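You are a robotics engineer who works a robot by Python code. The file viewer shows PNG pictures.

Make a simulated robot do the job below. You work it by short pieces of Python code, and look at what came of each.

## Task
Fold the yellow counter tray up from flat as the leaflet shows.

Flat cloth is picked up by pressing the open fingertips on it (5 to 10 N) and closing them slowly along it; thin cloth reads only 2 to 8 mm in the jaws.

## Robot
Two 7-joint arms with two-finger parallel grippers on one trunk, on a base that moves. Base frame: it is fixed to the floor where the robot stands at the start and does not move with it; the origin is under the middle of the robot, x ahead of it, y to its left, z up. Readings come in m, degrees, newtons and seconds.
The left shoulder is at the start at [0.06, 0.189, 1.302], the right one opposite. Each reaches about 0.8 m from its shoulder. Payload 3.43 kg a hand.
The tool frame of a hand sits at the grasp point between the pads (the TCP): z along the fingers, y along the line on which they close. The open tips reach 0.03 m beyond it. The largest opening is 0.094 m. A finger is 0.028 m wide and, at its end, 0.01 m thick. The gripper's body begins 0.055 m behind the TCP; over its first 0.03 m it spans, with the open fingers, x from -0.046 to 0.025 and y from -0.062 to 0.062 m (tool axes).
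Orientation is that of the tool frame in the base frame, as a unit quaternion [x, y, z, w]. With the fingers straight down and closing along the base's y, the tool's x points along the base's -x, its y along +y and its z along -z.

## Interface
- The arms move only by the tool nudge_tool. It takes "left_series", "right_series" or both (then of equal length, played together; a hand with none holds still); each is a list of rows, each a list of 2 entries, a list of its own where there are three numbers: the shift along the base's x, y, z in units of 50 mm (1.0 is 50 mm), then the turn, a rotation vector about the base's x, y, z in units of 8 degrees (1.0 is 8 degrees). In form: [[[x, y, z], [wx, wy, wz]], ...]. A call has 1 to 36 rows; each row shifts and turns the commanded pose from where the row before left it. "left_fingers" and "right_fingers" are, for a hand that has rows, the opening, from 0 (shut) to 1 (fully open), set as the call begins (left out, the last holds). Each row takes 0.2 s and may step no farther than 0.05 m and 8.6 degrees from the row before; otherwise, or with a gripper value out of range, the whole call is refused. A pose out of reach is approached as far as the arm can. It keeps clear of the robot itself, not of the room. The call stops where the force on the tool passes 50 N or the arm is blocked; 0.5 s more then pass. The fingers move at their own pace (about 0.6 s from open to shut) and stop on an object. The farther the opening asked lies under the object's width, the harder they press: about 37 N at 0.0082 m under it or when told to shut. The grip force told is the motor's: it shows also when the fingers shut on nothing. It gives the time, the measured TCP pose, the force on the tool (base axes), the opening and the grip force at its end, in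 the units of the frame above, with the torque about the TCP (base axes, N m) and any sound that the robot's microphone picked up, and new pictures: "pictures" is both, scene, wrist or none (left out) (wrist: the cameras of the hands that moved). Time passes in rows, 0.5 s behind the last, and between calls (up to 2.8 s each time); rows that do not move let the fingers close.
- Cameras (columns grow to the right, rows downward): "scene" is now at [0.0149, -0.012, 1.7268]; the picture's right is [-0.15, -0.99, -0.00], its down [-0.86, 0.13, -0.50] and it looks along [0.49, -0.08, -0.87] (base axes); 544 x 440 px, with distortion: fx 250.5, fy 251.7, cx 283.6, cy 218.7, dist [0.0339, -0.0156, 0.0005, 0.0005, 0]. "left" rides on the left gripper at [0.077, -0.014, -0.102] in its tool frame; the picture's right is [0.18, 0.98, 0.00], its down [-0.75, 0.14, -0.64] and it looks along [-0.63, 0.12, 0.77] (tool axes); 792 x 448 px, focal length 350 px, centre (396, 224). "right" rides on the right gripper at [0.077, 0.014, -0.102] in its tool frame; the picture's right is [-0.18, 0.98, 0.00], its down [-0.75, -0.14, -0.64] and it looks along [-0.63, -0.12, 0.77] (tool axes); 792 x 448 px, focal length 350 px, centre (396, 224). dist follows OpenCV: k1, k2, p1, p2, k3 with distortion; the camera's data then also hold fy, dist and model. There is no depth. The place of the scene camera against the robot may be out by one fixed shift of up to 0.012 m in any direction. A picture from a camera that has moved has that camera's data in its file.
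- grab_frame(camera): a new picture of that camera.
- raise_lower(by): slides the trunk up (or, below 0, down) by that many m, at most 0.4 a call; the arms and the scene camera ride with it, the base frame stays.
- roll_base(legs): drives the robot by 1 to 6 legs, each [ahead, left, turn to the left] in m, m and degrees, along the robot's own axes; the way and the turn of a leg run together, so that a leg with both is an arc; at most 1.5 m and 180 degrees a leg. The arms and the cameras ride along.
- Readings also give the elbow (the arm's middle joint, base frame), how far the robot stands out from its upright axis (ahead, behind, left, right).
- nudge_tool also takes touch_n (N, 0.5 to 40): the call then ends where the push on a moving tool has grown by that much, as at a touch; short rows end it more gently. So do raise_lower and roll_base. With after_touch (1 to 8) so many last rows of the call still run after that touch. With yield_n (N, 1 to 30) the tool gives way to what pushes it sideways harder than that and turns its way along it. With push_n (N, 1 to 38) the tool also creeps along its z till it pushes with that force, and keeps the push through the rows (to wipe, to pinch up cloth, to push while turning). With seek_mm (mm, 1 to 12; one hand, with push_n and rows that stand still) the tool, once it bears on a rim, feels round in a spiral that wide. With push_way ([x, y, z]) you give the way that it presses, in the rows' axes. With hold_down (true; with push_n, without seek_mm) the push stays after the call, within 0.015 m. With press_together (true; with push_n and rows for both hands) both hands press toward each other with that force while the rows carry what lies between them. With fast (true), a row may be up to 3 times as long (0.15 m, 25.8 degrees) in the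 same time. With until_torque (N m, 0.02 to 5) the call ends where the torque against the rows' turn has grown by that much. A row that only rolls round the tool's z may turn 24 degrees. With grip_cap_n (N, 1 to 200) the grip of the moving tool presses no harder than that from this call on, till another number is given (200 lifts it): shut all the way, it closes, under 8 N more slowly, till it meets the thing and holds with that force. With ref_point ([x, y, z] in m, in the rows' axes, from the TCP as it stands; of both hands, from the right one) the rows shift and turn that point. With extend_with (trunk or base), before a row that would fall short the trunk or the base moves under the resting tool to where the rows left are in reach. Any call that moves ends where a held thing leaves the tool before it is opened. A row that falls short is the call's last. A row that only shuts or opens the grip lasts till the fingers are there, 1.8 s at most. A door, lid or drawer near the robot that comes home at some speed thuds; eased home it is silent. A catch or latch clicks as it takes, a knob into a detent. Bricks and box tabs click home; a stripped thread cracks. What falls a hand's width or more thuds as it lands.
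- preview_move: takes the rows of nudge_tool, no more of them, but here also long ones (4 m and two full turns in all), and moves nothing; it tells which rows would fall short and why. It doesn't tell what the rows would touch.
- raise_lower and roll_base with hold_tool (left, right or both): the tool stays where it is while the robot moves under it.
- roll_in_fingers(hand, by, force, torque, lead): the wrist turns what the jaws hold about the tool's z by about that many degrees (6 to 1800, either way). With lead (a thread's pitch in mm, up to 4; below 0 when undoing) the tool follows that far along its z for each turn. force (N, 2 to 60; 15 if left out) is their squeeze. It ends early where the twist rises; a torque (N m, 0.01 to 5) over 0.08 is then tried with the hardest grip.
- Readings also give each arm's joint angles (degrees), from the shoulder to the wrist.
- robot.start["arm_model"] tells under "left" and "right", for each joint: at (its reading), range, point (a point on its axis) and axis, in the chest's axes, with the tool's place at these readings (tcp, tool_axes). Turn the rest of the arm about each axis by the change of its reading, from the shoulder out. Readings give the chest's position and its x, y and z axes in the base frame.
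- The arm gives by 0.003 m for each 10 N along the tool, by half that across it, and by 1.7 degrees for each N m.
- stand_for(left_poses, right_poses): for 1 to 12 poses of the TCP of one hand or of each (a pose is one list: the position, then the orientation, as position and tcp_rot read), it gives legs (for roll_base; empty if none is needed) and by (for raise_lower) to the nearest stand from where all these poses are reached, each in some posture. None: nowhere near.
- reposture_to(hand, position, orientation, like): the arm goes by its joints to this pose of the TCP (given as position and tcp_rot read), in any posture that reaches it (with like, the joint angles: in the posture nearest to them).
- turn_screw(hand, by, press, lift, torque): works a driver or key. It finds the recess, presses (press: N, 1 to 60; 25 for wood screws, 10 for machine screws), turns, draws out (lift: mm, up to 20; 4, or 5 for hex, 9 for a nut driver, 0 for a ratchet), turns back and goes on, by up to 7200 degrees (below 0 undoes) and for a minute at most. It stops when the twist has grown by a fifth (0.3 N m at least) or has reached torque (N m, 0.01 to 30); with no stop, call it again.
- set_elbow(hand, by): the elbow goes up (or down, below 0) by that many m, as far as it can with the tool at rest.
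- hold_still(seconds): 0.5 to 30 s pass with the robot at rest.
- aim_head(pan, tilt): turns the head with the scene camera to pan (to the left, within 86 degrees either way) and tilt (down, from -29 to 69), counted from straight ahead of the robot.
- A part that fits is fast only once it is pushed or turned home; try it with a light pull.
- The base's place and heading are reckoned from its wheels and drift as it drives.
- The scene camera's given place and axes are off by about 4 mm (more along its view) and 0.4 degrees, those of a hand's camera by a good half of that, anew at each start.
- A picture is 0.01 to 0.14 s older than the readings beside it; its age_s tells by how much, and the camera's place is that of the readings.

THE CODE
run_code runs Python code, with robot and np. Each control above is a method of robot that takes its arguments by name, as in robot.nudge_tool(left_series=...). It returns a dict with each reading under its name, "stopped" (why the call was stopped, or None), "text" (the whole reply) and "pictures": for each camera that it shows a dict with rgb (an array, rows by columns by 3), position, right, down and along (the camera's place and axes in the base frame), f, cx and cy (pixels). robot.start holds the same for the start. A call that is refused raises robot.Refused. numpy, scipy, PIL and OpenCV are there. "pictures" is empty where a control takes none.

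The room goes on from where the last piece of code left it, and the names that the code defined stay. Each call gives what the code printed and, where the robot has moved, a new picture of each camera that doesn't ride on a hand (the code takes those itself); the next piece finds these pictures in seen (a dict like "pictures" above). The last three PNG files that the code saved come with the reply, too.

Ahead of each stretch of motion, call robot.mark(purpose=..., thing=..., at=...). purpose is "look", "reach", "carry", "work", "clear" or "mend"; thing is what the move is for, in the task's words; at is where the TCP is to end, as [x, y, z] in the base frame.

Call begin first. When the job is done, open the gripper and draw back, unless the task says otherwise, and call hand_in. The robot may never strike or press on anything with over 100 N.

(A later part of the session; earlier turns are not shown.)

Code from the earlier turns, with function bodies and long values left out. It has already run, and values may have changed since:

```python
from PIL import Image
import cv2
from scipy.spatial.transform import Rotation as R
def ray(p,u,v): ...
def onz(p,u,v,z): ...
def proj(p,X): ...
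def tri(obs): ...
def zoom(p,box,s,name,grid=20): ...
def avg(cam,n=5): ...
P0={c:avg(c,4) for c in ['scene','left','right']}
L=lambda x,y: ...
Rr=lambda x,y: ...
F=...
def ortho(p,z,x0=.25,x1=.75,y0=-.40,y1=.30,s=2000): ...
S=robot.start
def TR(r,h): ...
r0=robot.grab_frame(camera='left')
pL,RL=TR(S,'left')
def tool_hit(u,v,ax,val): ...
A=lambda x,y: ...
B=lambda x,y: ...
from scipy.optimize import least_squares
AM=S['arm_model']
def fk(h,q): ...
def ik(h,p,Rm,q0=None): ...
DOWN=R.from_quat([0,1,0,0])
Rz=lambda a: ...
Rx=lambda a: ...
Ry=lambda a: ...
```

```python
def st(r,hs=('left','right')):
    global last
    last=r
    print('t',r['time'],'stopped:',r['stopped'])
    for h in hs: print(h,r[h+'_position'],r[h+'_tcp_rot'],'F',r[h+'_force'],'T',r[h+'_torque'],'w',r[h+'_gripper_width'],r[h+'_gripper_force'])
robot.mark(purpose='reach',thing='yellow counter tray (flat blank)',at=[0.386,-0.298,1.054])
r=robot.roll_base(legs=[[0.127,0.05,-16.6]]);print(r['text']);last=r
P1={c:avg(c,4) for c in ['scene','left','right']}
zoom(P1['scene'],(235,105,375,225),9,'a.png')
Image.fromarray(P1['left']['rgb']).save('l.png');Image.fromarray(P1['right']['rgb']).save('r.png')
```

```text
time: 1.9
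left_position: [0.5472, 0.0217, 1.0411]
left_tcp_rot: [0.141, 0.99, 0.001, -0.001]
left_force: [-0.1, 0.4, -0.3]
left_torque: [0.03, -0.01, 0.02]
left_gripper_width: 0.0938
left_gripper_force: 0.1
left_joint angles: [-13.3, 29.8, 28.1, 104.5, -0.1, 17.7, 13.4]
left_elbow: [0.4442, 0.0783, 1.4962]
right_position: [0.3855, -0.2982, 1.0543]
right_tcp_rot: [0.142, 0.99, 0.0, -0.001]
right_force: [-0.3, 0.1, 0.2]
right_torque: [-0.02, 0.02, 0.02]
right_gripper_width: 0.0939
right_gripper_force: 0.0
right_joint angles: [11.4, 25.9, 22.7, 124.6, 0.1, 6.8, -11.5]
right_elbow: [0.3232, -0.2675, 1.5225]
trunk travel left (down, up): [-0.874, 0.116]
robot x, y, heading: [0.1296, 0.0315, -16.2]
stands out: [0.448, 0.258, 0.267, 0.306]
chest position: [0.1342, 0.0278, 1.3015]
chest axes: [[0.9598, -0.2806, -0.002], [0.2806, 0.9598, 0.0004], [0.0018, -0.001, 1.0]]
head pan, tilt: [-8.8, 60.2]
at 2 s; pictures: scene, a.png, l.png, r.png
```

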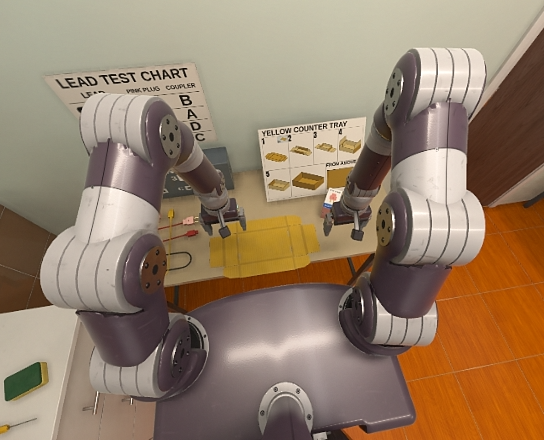

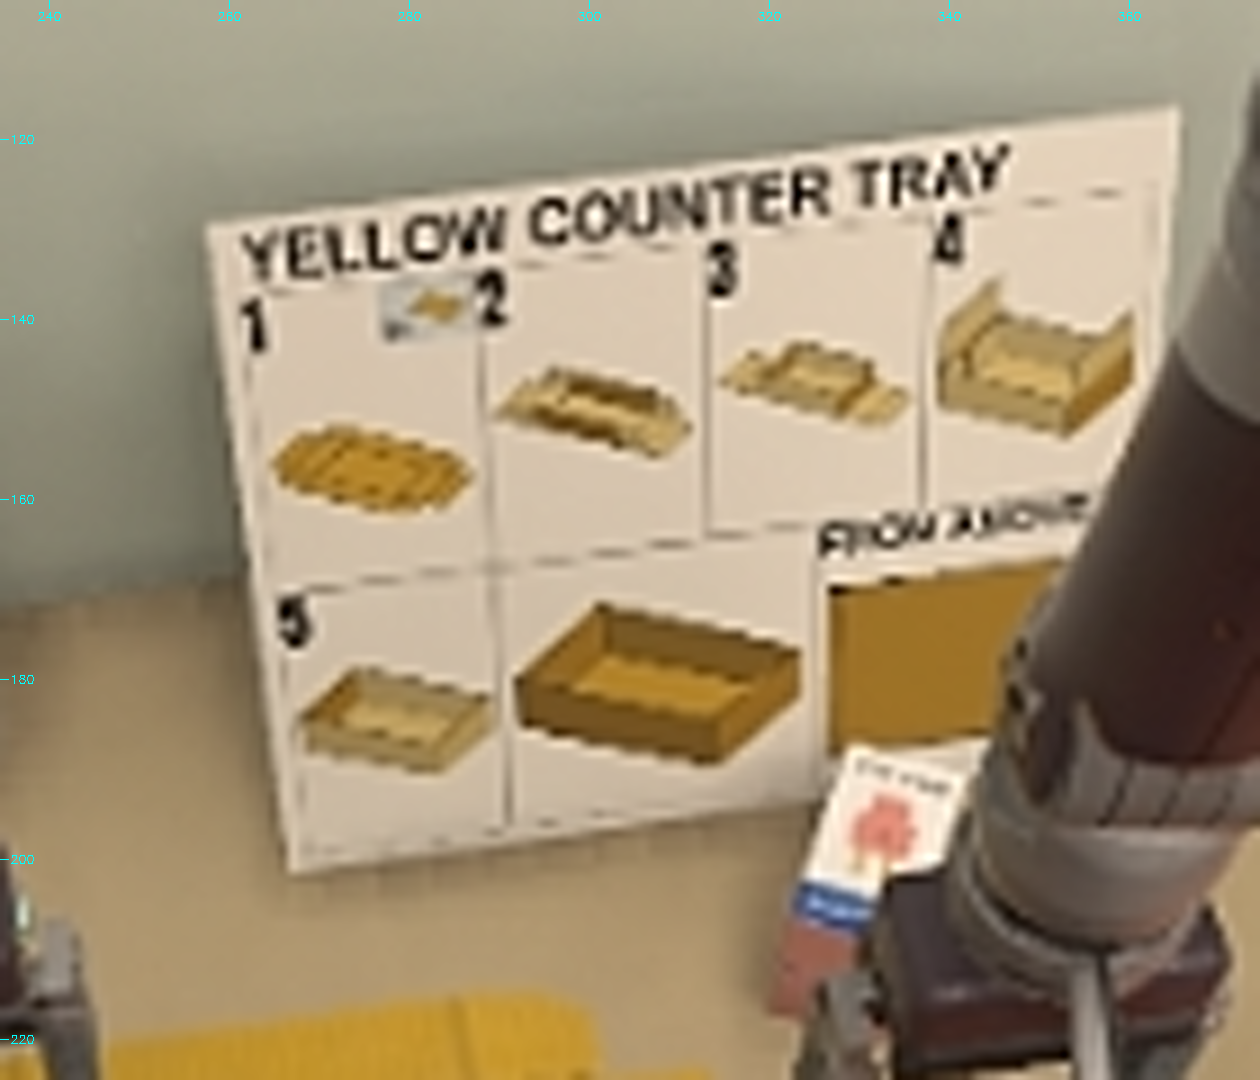

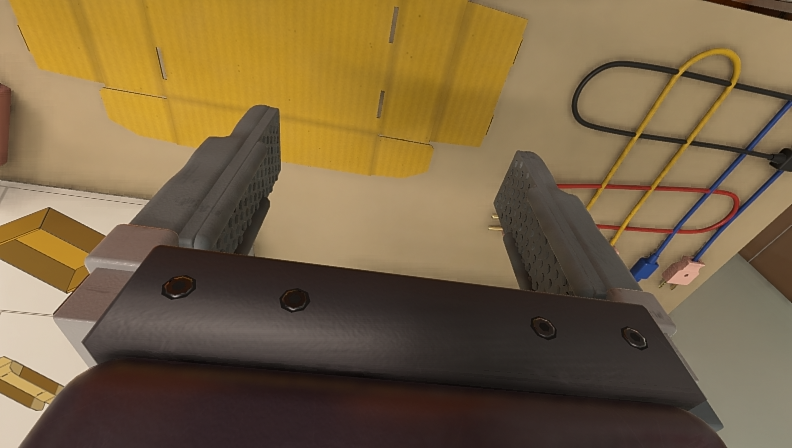

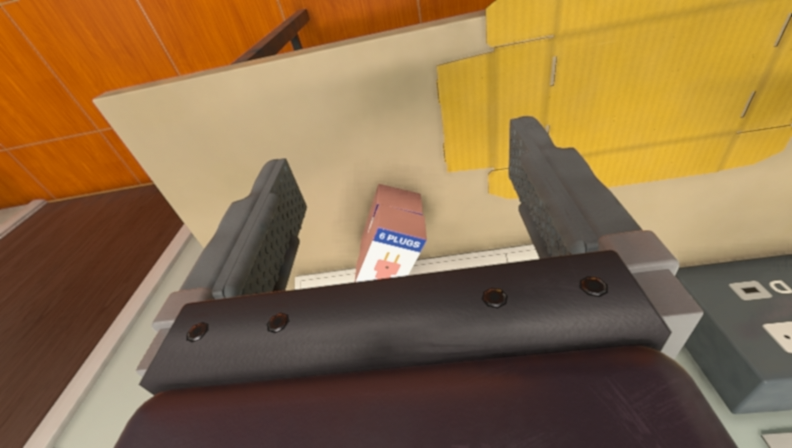

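```python
C=np.array([0.537,-0.088,0.799]);ANG=-16.6
def W(p): return C+Rz(ANG).apply(np.array(p,float))
def Bf(p): return Rz(-ANG).apply(np.array(p,float)-C)
def pj(p,pts):
    c=(pts-np.array(p['position']))@np.array([p['right'],p['down'],p['along']]).T
    x=c[:,0]/c[:,2];y=c[:,1]/c[:,2]
    if 'dist' in p:
        k1,k2,p1,p2,k3=p['dist'];r2=x*x+y*y;g=1+k1*r2+k2*r2*r2
        x,y=x*g+2*p1*x*y+p2*(r2+2*x*x),y*g+p1*(r2+2*y*y)+2*p2*x*y
    u=p['f']*x+p['cx'];v=p.get('fy',p['f'])*y+p['cy'];u[c[:,2]<=0]=-1000
    return u,v
def orthoB(p,z=0,u0=-.16,u1=.16,v0=-.25,v1=.25,s=3000,g=.05):
    U,V=np.meshgrid(np.arange(u1,u0,-1/s),np.arange(v1,v0,-1/s),indexing='ij')
    a,b=pj(p,W(np.stack([U.ravel(),V.ravel(),np.full(U.size,z)],1)))
    im=cv2.remap(p['rgb'],a.reshape(U.shape).astype(np.float32),b.reshape(U.shape).astype(np.float32),cv2.INTER_CUBIC)
    for xx in np.arange(np.ceil(u0/g)*g,u1,g):
        r=int(round((u1-xx)*s));cv2.putText(im,'%.2f'%xx,(0,r+4),0,.45,(0,255,255),1)
        for yy in np.arange(np.ceil(v0/g)*g,v1,g): cv2.drawMarker(im,(int(round((v1-yy)*s)),r),(0,0,255),cv2.MARKER_CROSS,6)
    for yy in np.arange(np.ceil(v0/g)*g,v1,g): cv2.putText(im,'%.2f'%yy,(int((v1-yy)*s)-18,12),0,.45,(0,255,255),1)
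    return im
Image.fromarray(orthoB(P1['left'])).save('a.png');Image.fromarray(orthoB(P1['right'])).save('b.png');Image.fromarray(orthoB(P0['left'])).save('c.png')
for o in [[(P0['right'],296,260),(P1['right'],378,229),(P1['scene'],235+795/9,105+920/9)],[(P0['right'],343,277),(P1['right'],426,240),(P1['scene'],235+862/9,105+930/9)],[(P0['right'],349,231),(P1['right'],421,194)],[(P0['right'],311,215),(P1['right'],378,185)]]:
    X,e=tri(o);print(Bf(X),e)
print('leaflet',Bf(onz(P1['scene'],235+290/9,105+872/9,.8)),Bf(onz(P1['right'],296,277,.8)))
for o in [[(P1['left'],394.5,24),L(881,475),Rr(848,325),(P1['right'],783,30)],[(P1['left'],161.5,63.5),L(252,397),Rr(312,421)],[(P1['left'],381,104),L(830,612),(P1['right'],749,104)],[(P1['right'],554,71),L(240,207),Rr(355,278)]]:
    X,e=tri(o);print(Bf(X),e)
```

```text
[ 0.1605 -0.3061 -0.0209] [0.0215, 0.0101, 0.0269]
[ 0.0547 -0.2485  0.122 ] [0.0114, 0.0072, 0.0176]
[ 0.0841 -0.2446  0.0041] [0.0012, 0.0012]
[ 0.0632 -0.294   0.0022] [0.0014, 0.0014]
leaflet [ 0.211  -0.0332  0.001 ] [ 0.2041 -0.4493  0.001 ]
[-0.0358  0.1026  0.0007] [0.0044, 0.0008, 0.0019, 0.0021]
[ 0.0327 -0.1007  0.0032] [0.0014, 0.0006, 0.0008]
[0.0332 0.1028 0.0021] [0.0026, 0.0013, 0.0015]
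[-0.0369 -0.1004  0.005 ] [0.0017, 0.0014, 0.0005]
at 2 s; pictures: a.png, b.png, c.png
```

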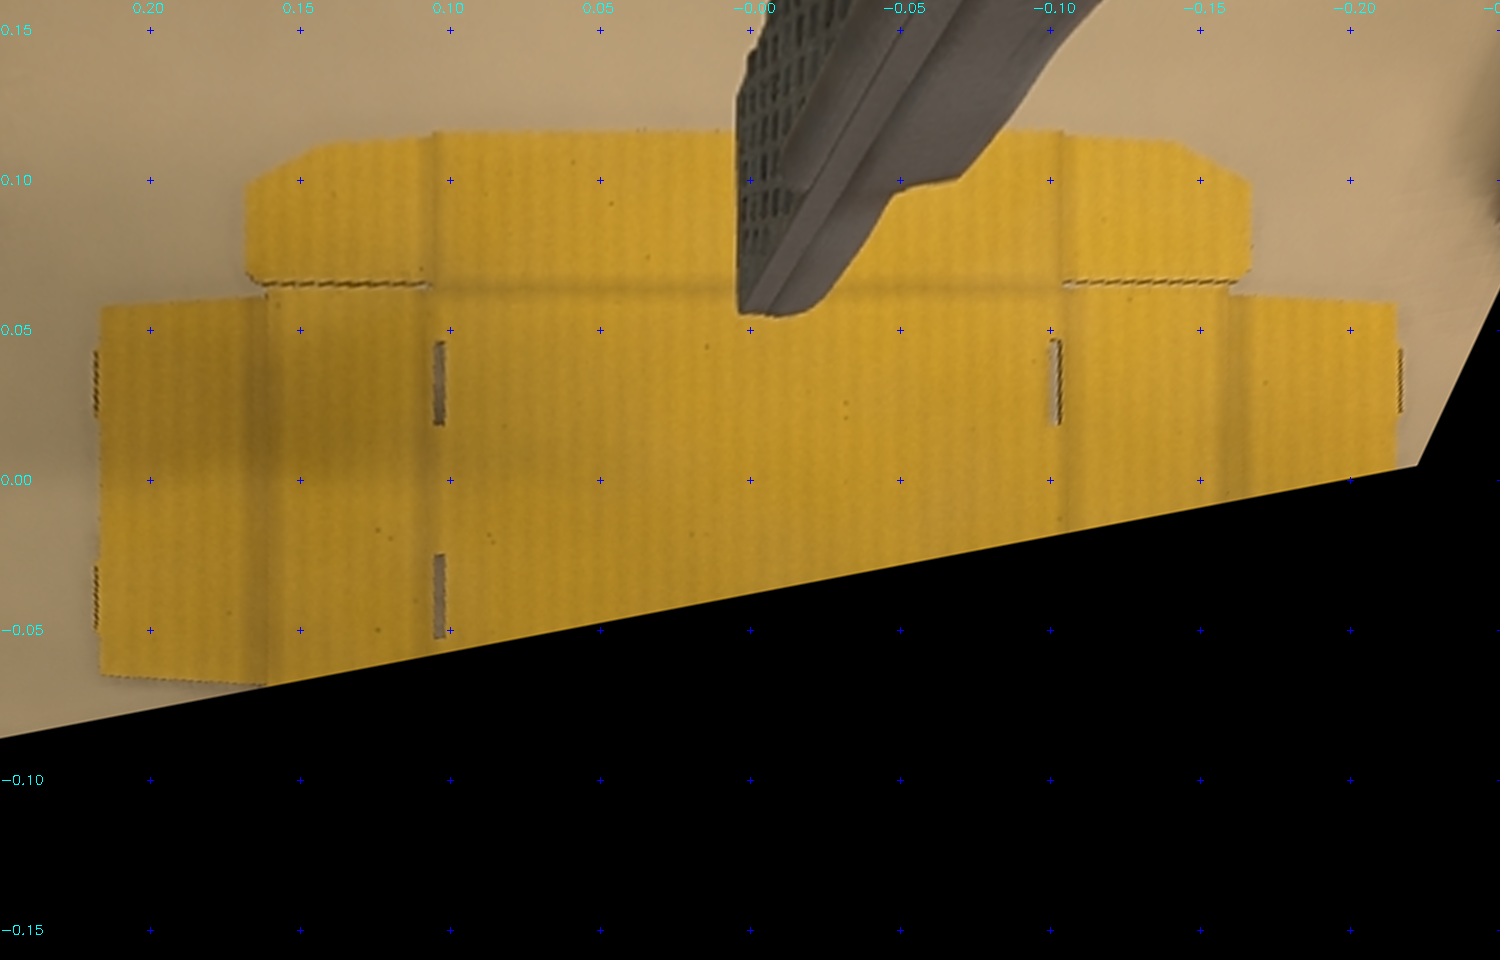

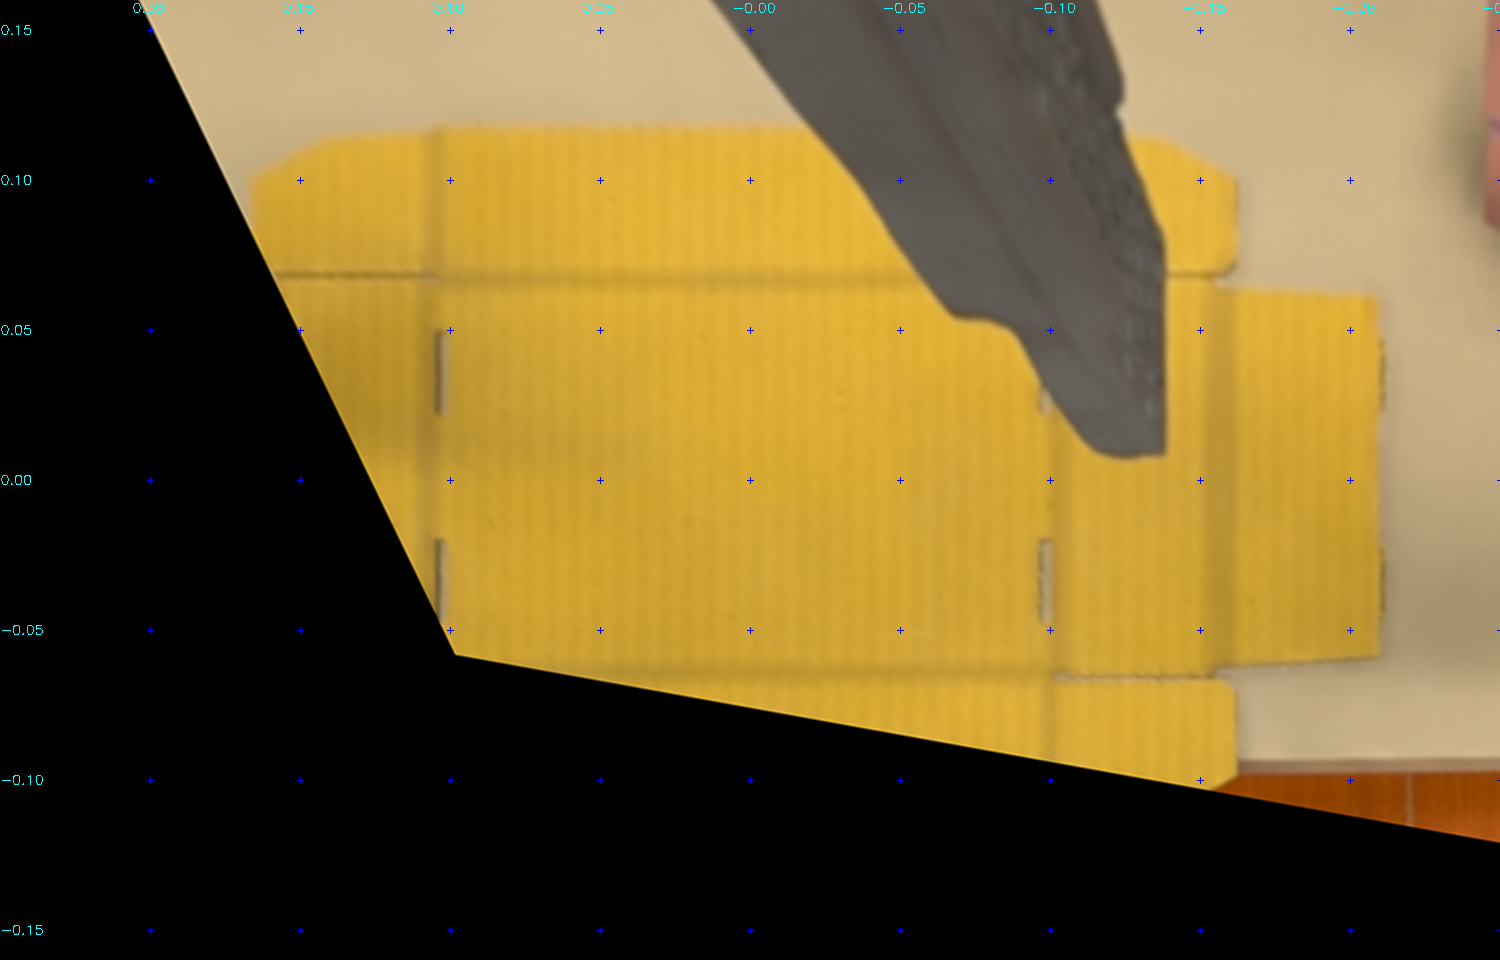

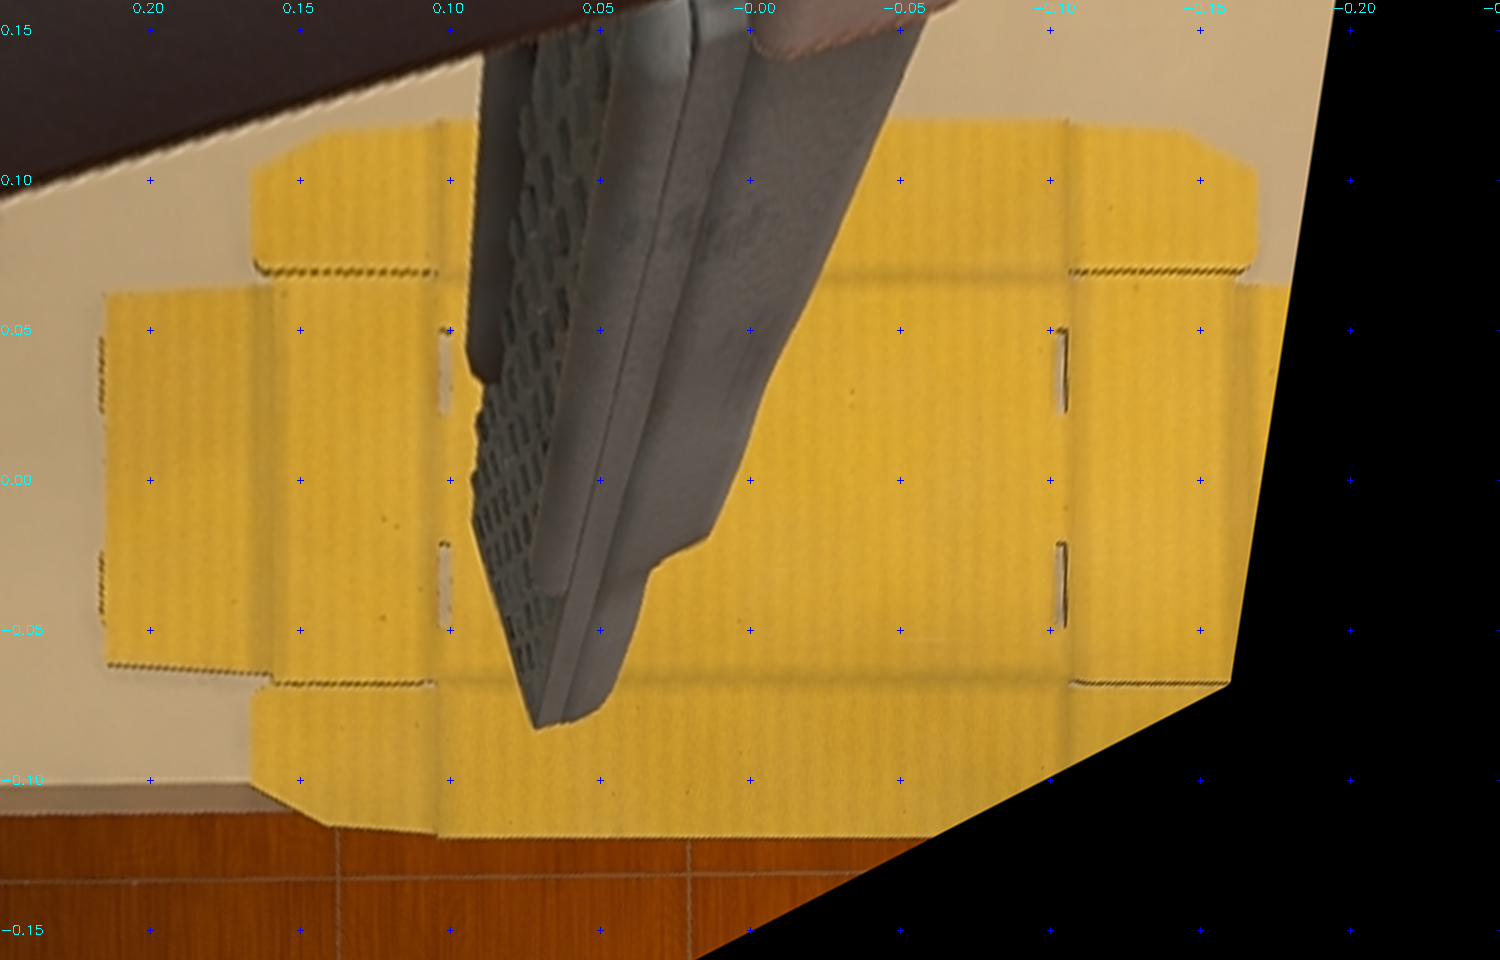

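```python
zoom(P1['right'],(330,160,460,300),6,'a.png');zoom(P0['right'],(260,190,390,310),6,'b.png')
for o in [[(P0['right'],296,260),(P1['right'],378,229)],[(P0['right'],343,277),(P1['right'],426,240),(P1['scene'],235+795/9,105+920/9)]]:
    X,e=tri(o);print(Bf(X),e)
for z in [.03,.05,.1,.15,.2]: print(z,Bf(onz(P1['scene'],235+848/9,105+745/9,.8+z)),Bf(onz(P1['scene'],235+970/9,105+765/9,.8+z)))
zoom(P1['right'],(180,100,660,300),3,'c.png')
```

```text
[ 0.0579 -0.2919  0.0892] [0.0036, 0.0036]
[ 0.1003 -0.2471  0.0729] [0.0021, 0.0038, 0.0057]
0.03 [ 0.2241 -0.3124  0.031 ] [ 0.2035 -0.3683  0.031 ]
0.05 [ 0.2101 -0.3058  0.051 ] [ 0.1899 -0.3604  0.051 ]
0.1 [ 0.1749 -0.2891  0.101 ] [ 0.1559 -0.3407  0.101 ]
0.15 [ 0.1398 -0.2725  0.151 ] [ 0.1219 -0.3209  0.151 ]
0.2 [ 0.1047 -0.2559  0.201 ] [ 0.0879 -0.3012  0.201 ]
at 2 s; pictures: a.png, b.png, c.png
```

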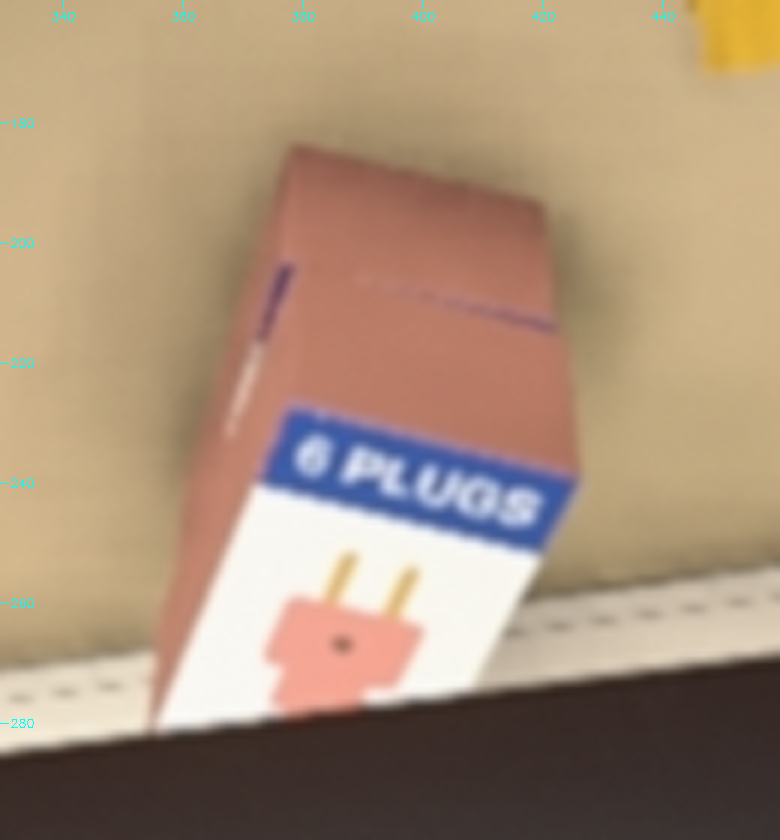

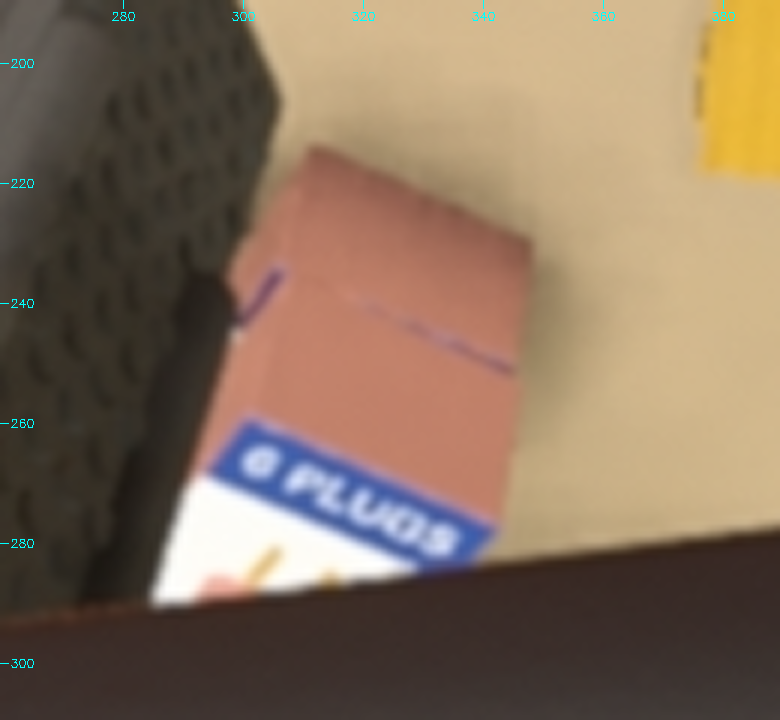

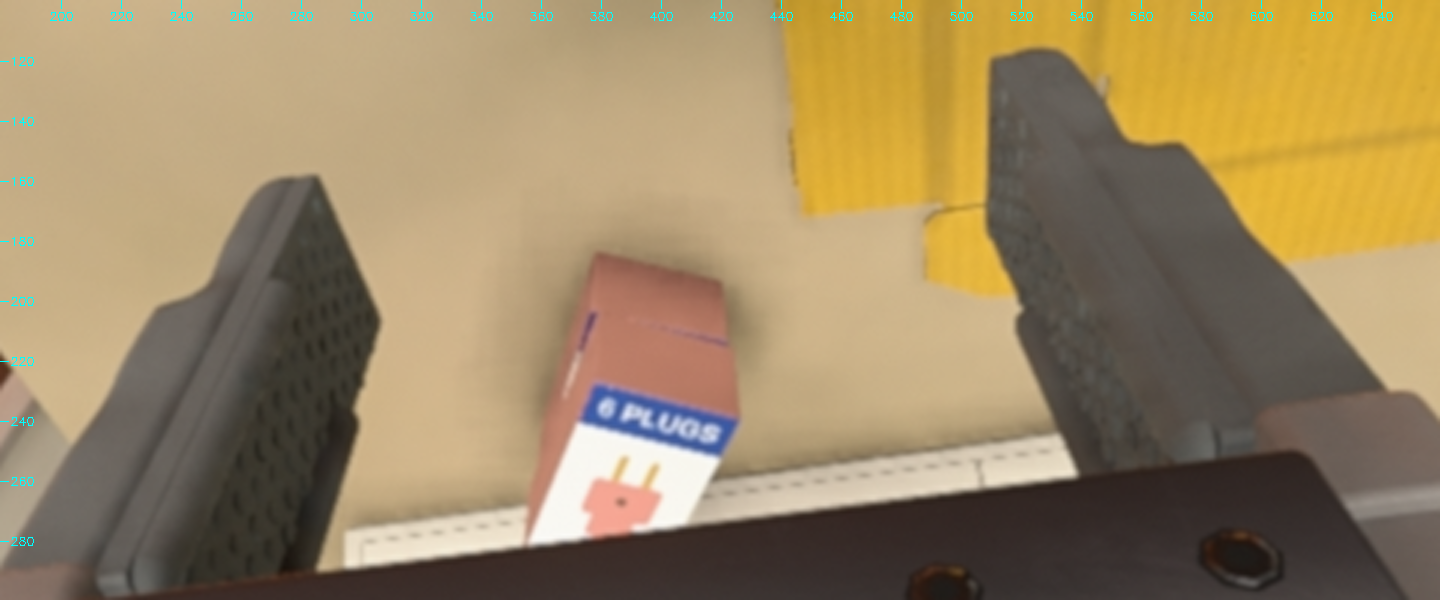

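```python
def tool_hit(h,p,r,u,v,ax,val):
    pp,RR=TR(r,h);o,d=ray(p,u,v);o=RR.inv().apply(o-pp);d=RR.inv().apply(d)
    return o+d*(val-o[ax])/d[ax],o
Z=lambda x,y:(180+(x+.5)/3-.5,100+(y+.5)/3-.5)
for q,y in [((991,59),.047),((988,228),.047),((318,175),-.047),((381,320),-.047)]: print(*tool_hit('right',P1['right'],last,*Z(*q),1,y))
for q,y in [(A(950,108),-.047),(A(966,485),-.047),(B(225,92),.047),(B(82,408),.047)]: print(*tool_hit('left',P1['left'],last,*q,1,y))
from scipy.spatial.transform import Slerp
def WR(Rb): return Rz(ANG)*Rb
def rows_from(p0,R0,poses):
    out=[]
    for p,Rm in poses:
        out.append([[float(a) for a in (p-p0)/.05],[float(a) for a in np.degrees((Rm*R0.inv()).as_rotvec())/8]]);p0,R0=p,Rm
    return out
def line(p0,R0,p1,R1,n=None,step=.03,dang=7.5,ease=False):
    a=np.degrees((R1*R0.inv()).magnitude())
    if n is None: n=max(1,int(np.ceil(max(np.linalg.norm(p1-p0)/step,a/dang))))
    s=Slerp([0,1],R.concatenate([R0,R1]));ts=np.arange(1,n+1)/n
    return [(p0+(p1-p0)*((3*t*t-2*t**3) if ease else t),s(t)) for t in ts]
RRt=Rz(90)*DOWN;RLt=Rz(-90)*DOWN
print(RRt.as_matrix().round(2),RLt.as_matrix().round(2))
pl,Rl=TR(last,'left');pr,Rq=TR(last,'right')
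for vl,vr in [(.07,-.04),(.08,-.05),(.06,-.035)]:
    a=rows_from(pl,Rl,line(pl,Rl,W([0,vl,.06]),WR(RLt),13));b=rows_from(pr,Rq,line(pr,Rq,W([0,vr,.06]),WR(RRt),13))
    print(vl,vr,robot.preview_move(left_series=a,right_series=b)['text'])
```

```text
[0.0158 0.047  0.0268] [ 0.0774  0.014  -0.1001]
[-0.0091  0.047   0.0261] [ 0.0774  0.014  -0.1001]
[ 0.0111 -0.047   0.0364] [ 0.0774  0.014  -0.1001]
[-0.0158 -0.047   0.0363] [ 0.0774  0.014  -0.1001]
[ 0.0216 -0.047   0.0244] [ 0.0785 -0.0131 -0.1017]
[-0.0062 -0.047   0.0254] [ 0.0785 -0.0131 -0.1017]
[0.0209 0.047  0.0256] [ 0.0785 -0.0131 -0.1017]
[-0.0059  0.047   0.0256] [ 0.0785 -0.0131 -0.1017]
[[-0. -1.  0.]
 [-1.  0.  0.]
 [-0.  0. -1.]] [[-0.  1.  0.]
 [ 1.  0.  0.]
 [ 0.  0. -1.]]
0.07 -0.04 every row is in reach
0.08 -0.05 every row is in reach
0.06 -0.035 every row is in reach
at 2 s; pictures: scene
```

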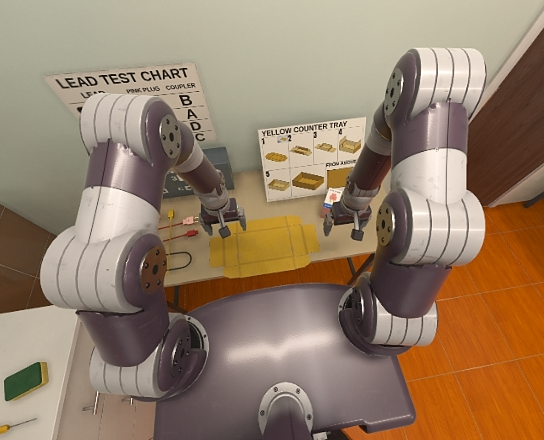

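```python
MOUNT={}
tips={'right':[(Z(991,59),(.0138,.047,.03)),(Z(988,228),(-.0138,.047,.03)),(Z(318,175),(.0138,-.047,.03)),(Z(381,320),(-.0138,-.047,.03))],
'left':[(A(950,108),(.0138,-.047,.03)),(A(966,485),(-.0138,-.047,.03)),(B(225,92),(.0138,.047,.03)),(B(82,408),(-.0138,.047,.03))]}
r1=last
for h in ['left','right']:
    Ms=[]
    for PP,rr in [(P0,S),(P1,r1)]:
        pp,RR=TR(rr,h);Ms.append(RR.inv()*R.from_matrix(np.array([PP[h]['right'],PP[h]['down'],PP[h]['along']]).T))
    print(np.degrees((Ms[0]*Ms[1].inv()).as_rotvec()))
    M=R.concatenate(Ms).mean();Mm=M.as_matrix()
    def f(o):
        p=dict(position=o,right=Mm[:,0],down=Mm[:,1],along=Mm[:,2],f=349.6,cx=395.5,cy=223.5)
        u,v=pj(p,np.array([t[1] for t in tips[h]]));return (np.stack([u,v],1)-np.array([t[0] for t in tips[h]])).ravel()
    s=least_squares(f,[.077,0,-.1]);print(h,s.x,s.fun.round(1));MOUNT[h]=(s.x,M)
def fix(p,h,pose):
    o,M=MOUNT[h];pp,RR=pose;Mm=(RR*M).as_matrix()
    return dict(rgb=p['rgb'],position=pp+RR.apply(o),right=Mm[:,0],down=Mm[:,1],along=Mm[:,2],f=349.6,cx=395.5,cy=223.5)
for PP,rr,obs in [(P0,S,[(F[k][0][1:],F[k][1][1:]) for k in ['baseNL','baseNR','baseFR','innerLN','innerLF','wallNL','slotRN','slotRF','slotLN']]),(P1,r1,[((394.5,24),(783,30)),((381,104),(749,104))])]:
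    a=fix(PP['left'],'left',TR(rr,'left'));b=fix(PP['right'],'right',TR(rr,'right'))
    for l,r_ in obs:
        X,e=tri([(a,*l),(b,*r_)]);print(Bf(X),e)
```

```text
[-0.101   0.0484 -0.1686]
left [ 0.0711 -0.0135 -0.0971] [ 0.6 -0.4 -0.3  0.   0.2 -0.5 -0.6  1. ]
[0.0148 0.0358 0.14  ]
right [ 0.0781  0.0124 -0.103 ] [-0.1 -1.1 -0.6  0.9 -0.2 -0.9  0.9  1.3]
[-0.0621  0.1066 -0.0016] [0.0003, 0.0003]
[-0.0633 -0.104  -0.0006] [0.0002, 0.0002]
[ 0.0723 -0.1039 -0.0009] [0.0008, 0.0008]
[-0.0553  0.216  -0.0034] [0.0002, 0.0002]
[ 0.0668  0.2162 -0.0024] [0.0009, 0.0009]
[-0.1134  0.105  -0.0022] [0.0, 0.0]
[-0.0316 -0.1004  0.0004] [0.0004, 0.0004]
[ 0.0394 -0.1007 -0.0001] [0.0004, 0.0004]
[-0.0307  0.1029 -0.0006] [0.0005, 0.0005]
[-0.0326  0.105   0.    ] [0.0003, 0.0003]
[0.0373 0.1051 0.0008] [0.0001, 0.0001]
at 2 s; pictures: none, as the robot has not moved
```

```python
C=W([0.002,0.003,0]);print(C)
CMD={}
def sync(r,hs=('left','right')):
    for h in hs: CMD[h]=TR(r,h)
def show(r,hs=('left','right')):
    global last
    last=r
    extra=[l for l in r['text'].split('\n') if not any(l.startswith(k) for k in ('time','left_','right_','trunk','robot x','stands','chest','head'))]
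    print('t',r['time'],'stopped:',r['stopped'],extra)
    for h in hs:
        p,Rm=TR(r,h);w=r[h+'_gripper_width']
        print(h,'tcp',Bf(p),'tips',Bf(p+Rm.apply([0,-w/2,.03])),Bf(p+Rm.apply([0,w/2,.03])),'F',Rz(-ANG).apply(r[h+'_force']).round(1),'T',Rz(-ANG).apply(r[h+'_torque']).round(2),'w',w,r[h+'_gripper_force'])
def mk(left,right):
    kw={};n=max(len(left or []),len(right or []))
    for h,ps in (('left',left),('right',right)):
        if ps:
            ps=[(W(p),WR(Rm)) for p,Rm in ps];ps=ps+[ps[-1]]*(n-len(ps))
            kw[h+'_series']=rows_from(*CMD[h],ps)
    return kw
def cur(h): return Bf(CMD[h][0]),Rz(-ANG)*CMD[h][1]
def prev(left=None,right=None): print(robot.preview_move(**mk(left,right))['text'])
def go(left=None,right=None,lw=None,rw=None,**k):
    kw=mk(left,right)
    if lw is not None: kw['left_fingers']=min(1,lw/.094)
    if rw is not None: kw['right_fingers']=min(1,rw/.094)
    r=robot.nudge_tool(**kw,**k)
    for h,ps in (('left',left),('right',right)):
        if ps:
            tgt=(W(ps[-1][0]),WR(ps[-1][1]));err=np.linalg.norm(tgt[0]-TR(r,h)[0])
            if r['stopped'] or 'push_n' in k or 'yield_n' in k or err>.004: CMD[h]=(TR(r,h)[0],tgt[1] if np.degrees((TR(r,h)[1]*tgt[1].inv()).magnitude())<.8 else TR(r,h)[1]);print('resync',h,round(err,4))
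            else: CMD[h]=tgt
    show(r);return r
def to(h,p,Rm=None,**k):
    p0,R0=cur(h);return line(p0,R0,np.array(p,float),R0 if Rm is None else Rm,**k)
def mark(pu,th,p): robot.mark(purpose=pu,thing=th,at=[round(float(a),4) for a in W(p)])
def tip_pose(tip,Rm,side,w): return np.array(tip,float)-Rm.apply([0,side*w/2,.03]),Rm
def pics(n=2):
    global Q
    Q={h:fix(avg(h,n),h,TR(last,h)) for h in ('left','right')};Q['scene']=avg('scene',n)
    Image.fromarray(np.vstack([Q['left']['rgb'],Q['right']['rgb']])).resize((1188,1344),Image.LANCZOS).save('w.png')
mark('reach','yellow counter tray: floor panel and near long wall',[0,-.05,.055])
r=robot.raise_lower(by=-0.10);show(r);sync(r)
Rn=Ry(-7)*RLt   # near finger lower
pn,_=tip_pose([-.130,.068,.025],Rn,-1,.094)
print(pn,pn+Rn.apply([0,.047,.03]))
a=to('left',pn,Rn,n=13);b=to('right',[0,-.05,.055],DOWN,n=13,ease=True)
prev(a,b)
```

```text
[ 0.5398 -0.0857  0.799 ]
t 3.7 stopped: None []
left tcp [-0.0254  0.1054  0.1435] tips [-0.0251  0.0586  0.1134] [-0.0257  0.1524  0.1136] F [ 0.5 -0.   0.3] T [-0.02  0.01  0.  ] w 0.0938 0.1
right tcp [-0.0889 -0.2479  0.1555] tips [-0.0887 -0.2949  0.1255] [-0.0892 -0.201   0.1255] F [ 0.  -0.5  0.8] T [-0.    0.04 -0.02] w 0.0939 0.1
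[-0.087   0.068   0.0605] [-0.0367  0.068   0.0365]
every row is in reach
at 4 s; pictures: scene
```

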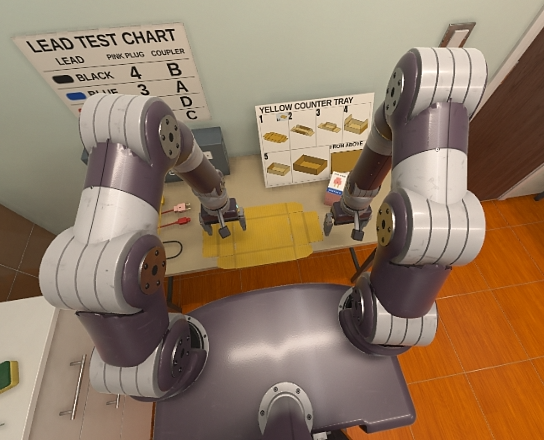

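```python
pn,_=tip_pose([-.130,.068,.012],Rn,-1,.094)
r=go(to('left',pn,Rn,n=13),to('right',[0,-.05,.044],DOWN,n=13,ease=True),rw=.072)
pics()
Image.fromarray(orthoB(Q['left'],0,-.16,.16,-.2,.2)).save('a.png');Image.fromarray(orthoB(Q['right'],0,-.16,.16,-.2,.2)).save('b.png')
```

```text
t 7.2 stopped: None ["left joints allow a turn about the tool's z of: [270.0, -220.0]", "right joints allow a turn about the tool's z of: [150.0, -190.0]"]
left tcp [-0.0866  0.0686  0.0458] tips [-0.1296  0.0684  0.0104] [-0.0364  0.0686  0.0216] F [ 0.2 -0.7 -0.2] T [ 0.02 -0.02 -0.05] w 0.0938 0.0
right tcp [ 0.0006 -0.0493  0.0437] tips [ 0.0007 -0.0852  0.0137] [ 0.0004 -0.0133  0.0137] F [-0.5 -0.5 -0.1] T [ 0.   -0.01  0.01] w 0.0719 0.1
at 7 s; pictures: scene, w.png, a.png, b.png
```

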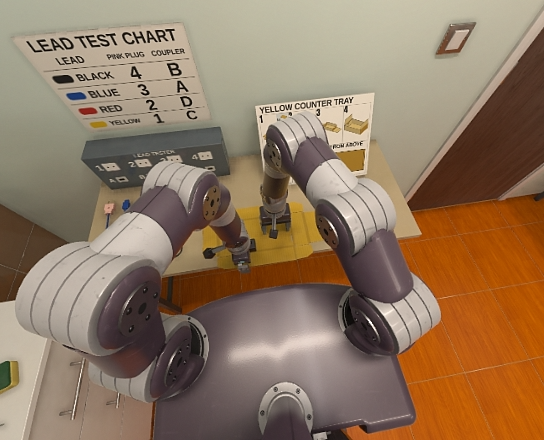

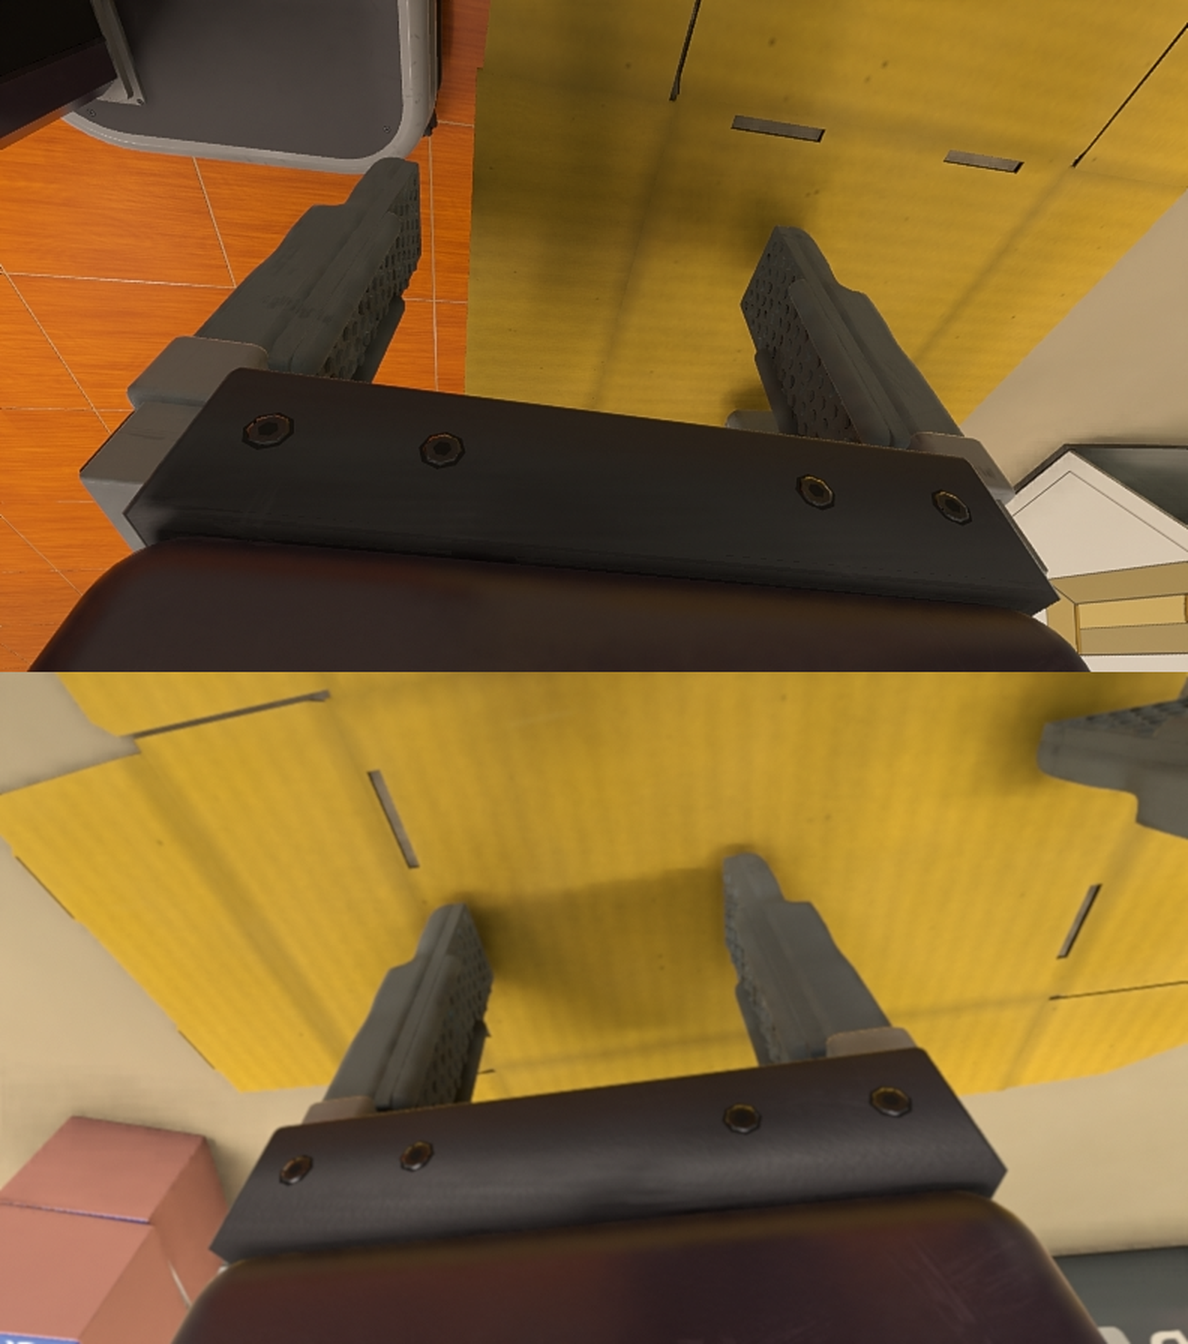

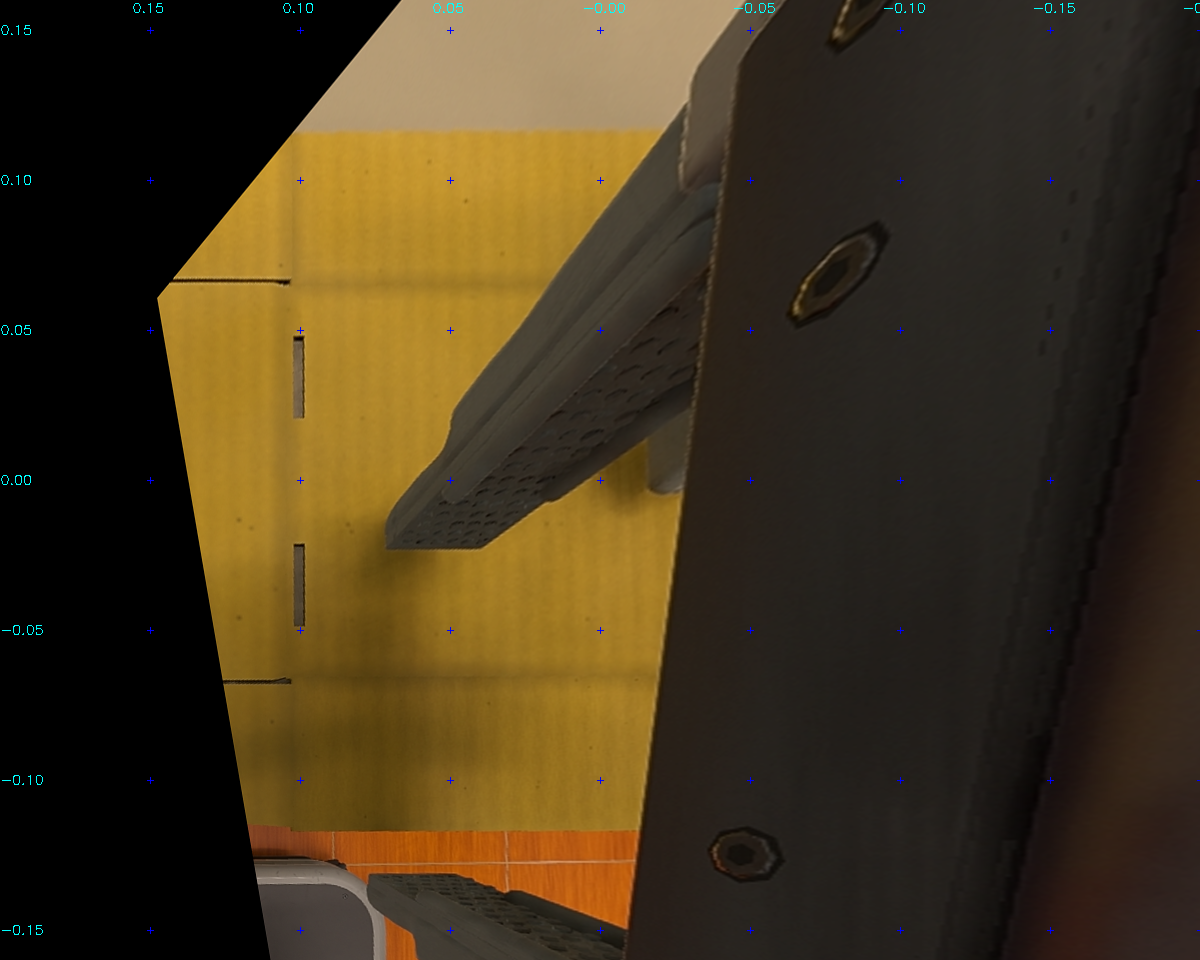

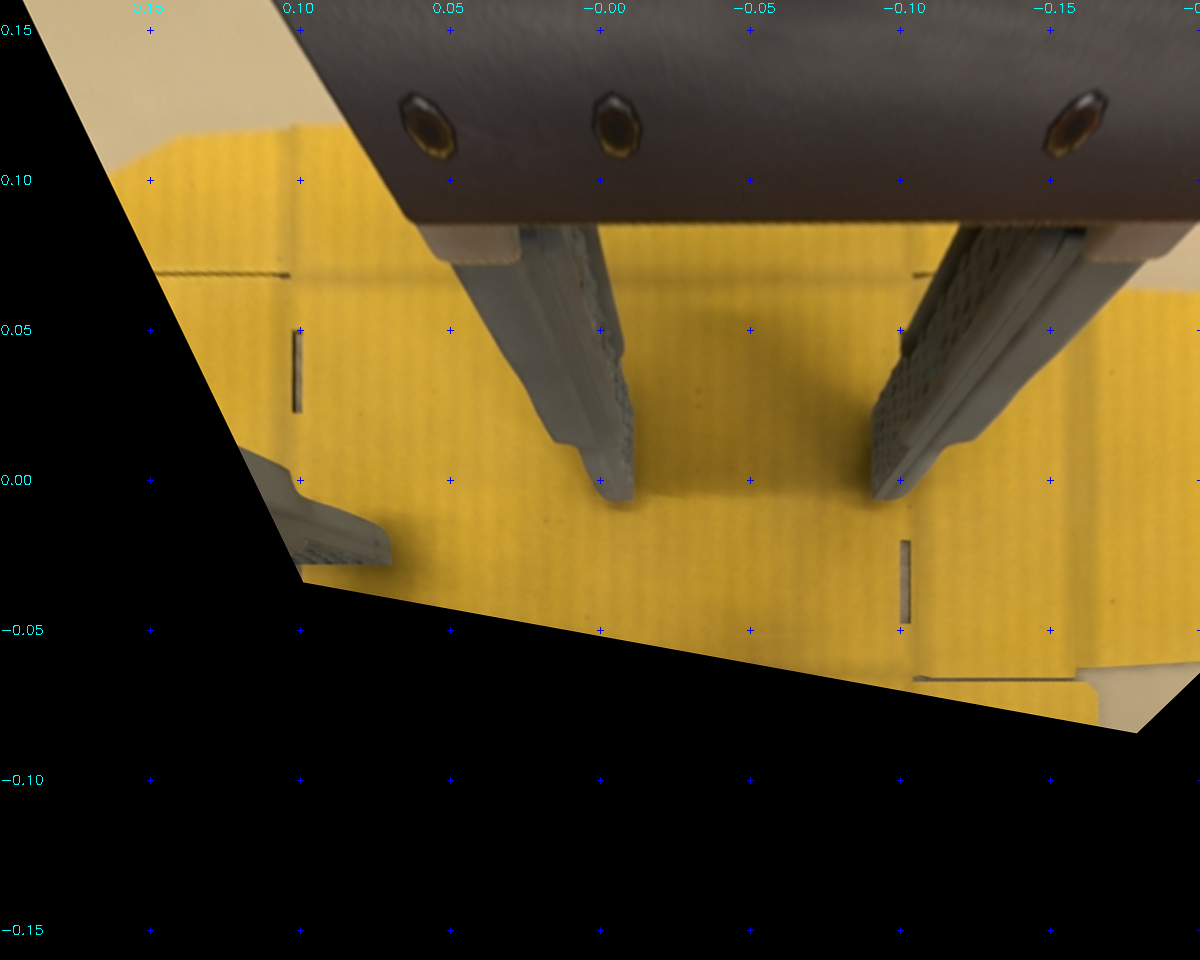

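```python
pn,_=tip_pose([-.120,.068,-.004],Rn,-1,.094)
r=go(to('left',pn,Rn,n=2),to('right',[0,-.05,.033],n=2))
mark('work','yellow counter tray: hold the floor panel down',[0,-.05,.03])
r=go(right=[cur('right')]*6,push_n=15,hold_down=True)
```

```text
t 8.1 stopped: None ["left joints allow a turn about the tool's z of: [270.0, -230.0]", "right joints allow a turn about the tool's z of: [150.0, -190.0]"]
left tcp [-0.0784  0.0689  0.0323] tips [-0.1215  0.0687 -0.003 ] [-0.0283  0.0688  0.008 ] F [-0.8 -0.4  0.2] T [0.01 0.   0.02] w 0.0938 0.1
right tcp [ 0.     -0.0497  0.0339] tips [ 0.0001 -0.0856  0.0039] [-0.0002 -0.0137  0.0039] F [0.6 0.4 0.5] T [-0.01  0.01  0.02] w 0.0719 0.1
resync right 0.0008
t 9.5 stopped: None ["right joints allow a turn about the tool's z of: [150.0, -190.0]"]
left tcp [-0.0789  0.0689  0.0327] tips [-0.1218  0.0687 -0.0027] [-0.0287  0.0689  0.0086] F [ 0.8 -0.2 -0.4] T [-0.02  0.   -0.01] w 0.0938 0.1
right tcp [-0.0002 -0.0496  0.0337] tips [-0.     -0.0856  0.0037] [-0.0004 -0.0137  0.0037] F [-0.5 -2.6 17.1] T [-0.11  0.05  0.01] w 0.0719 0.2
at 10 s; pictures: scene
```

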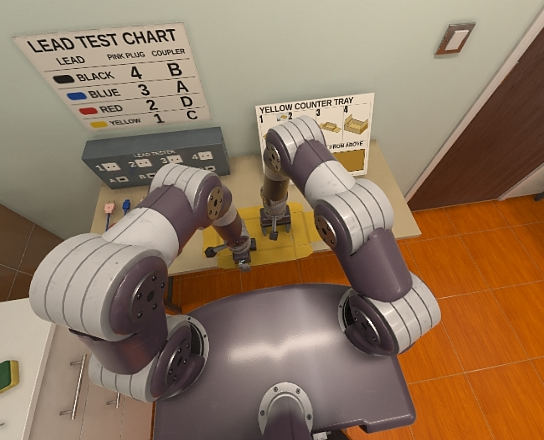

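```python
Qp=Q;pics()
zoom(Q['right'],(200,0,792,260),2.5,'a.png');zoom(Q['left'],(420,40,792,330),4,'b.png')
```

```text
at 10 s; pictures: w.png, a.png, b.png
```

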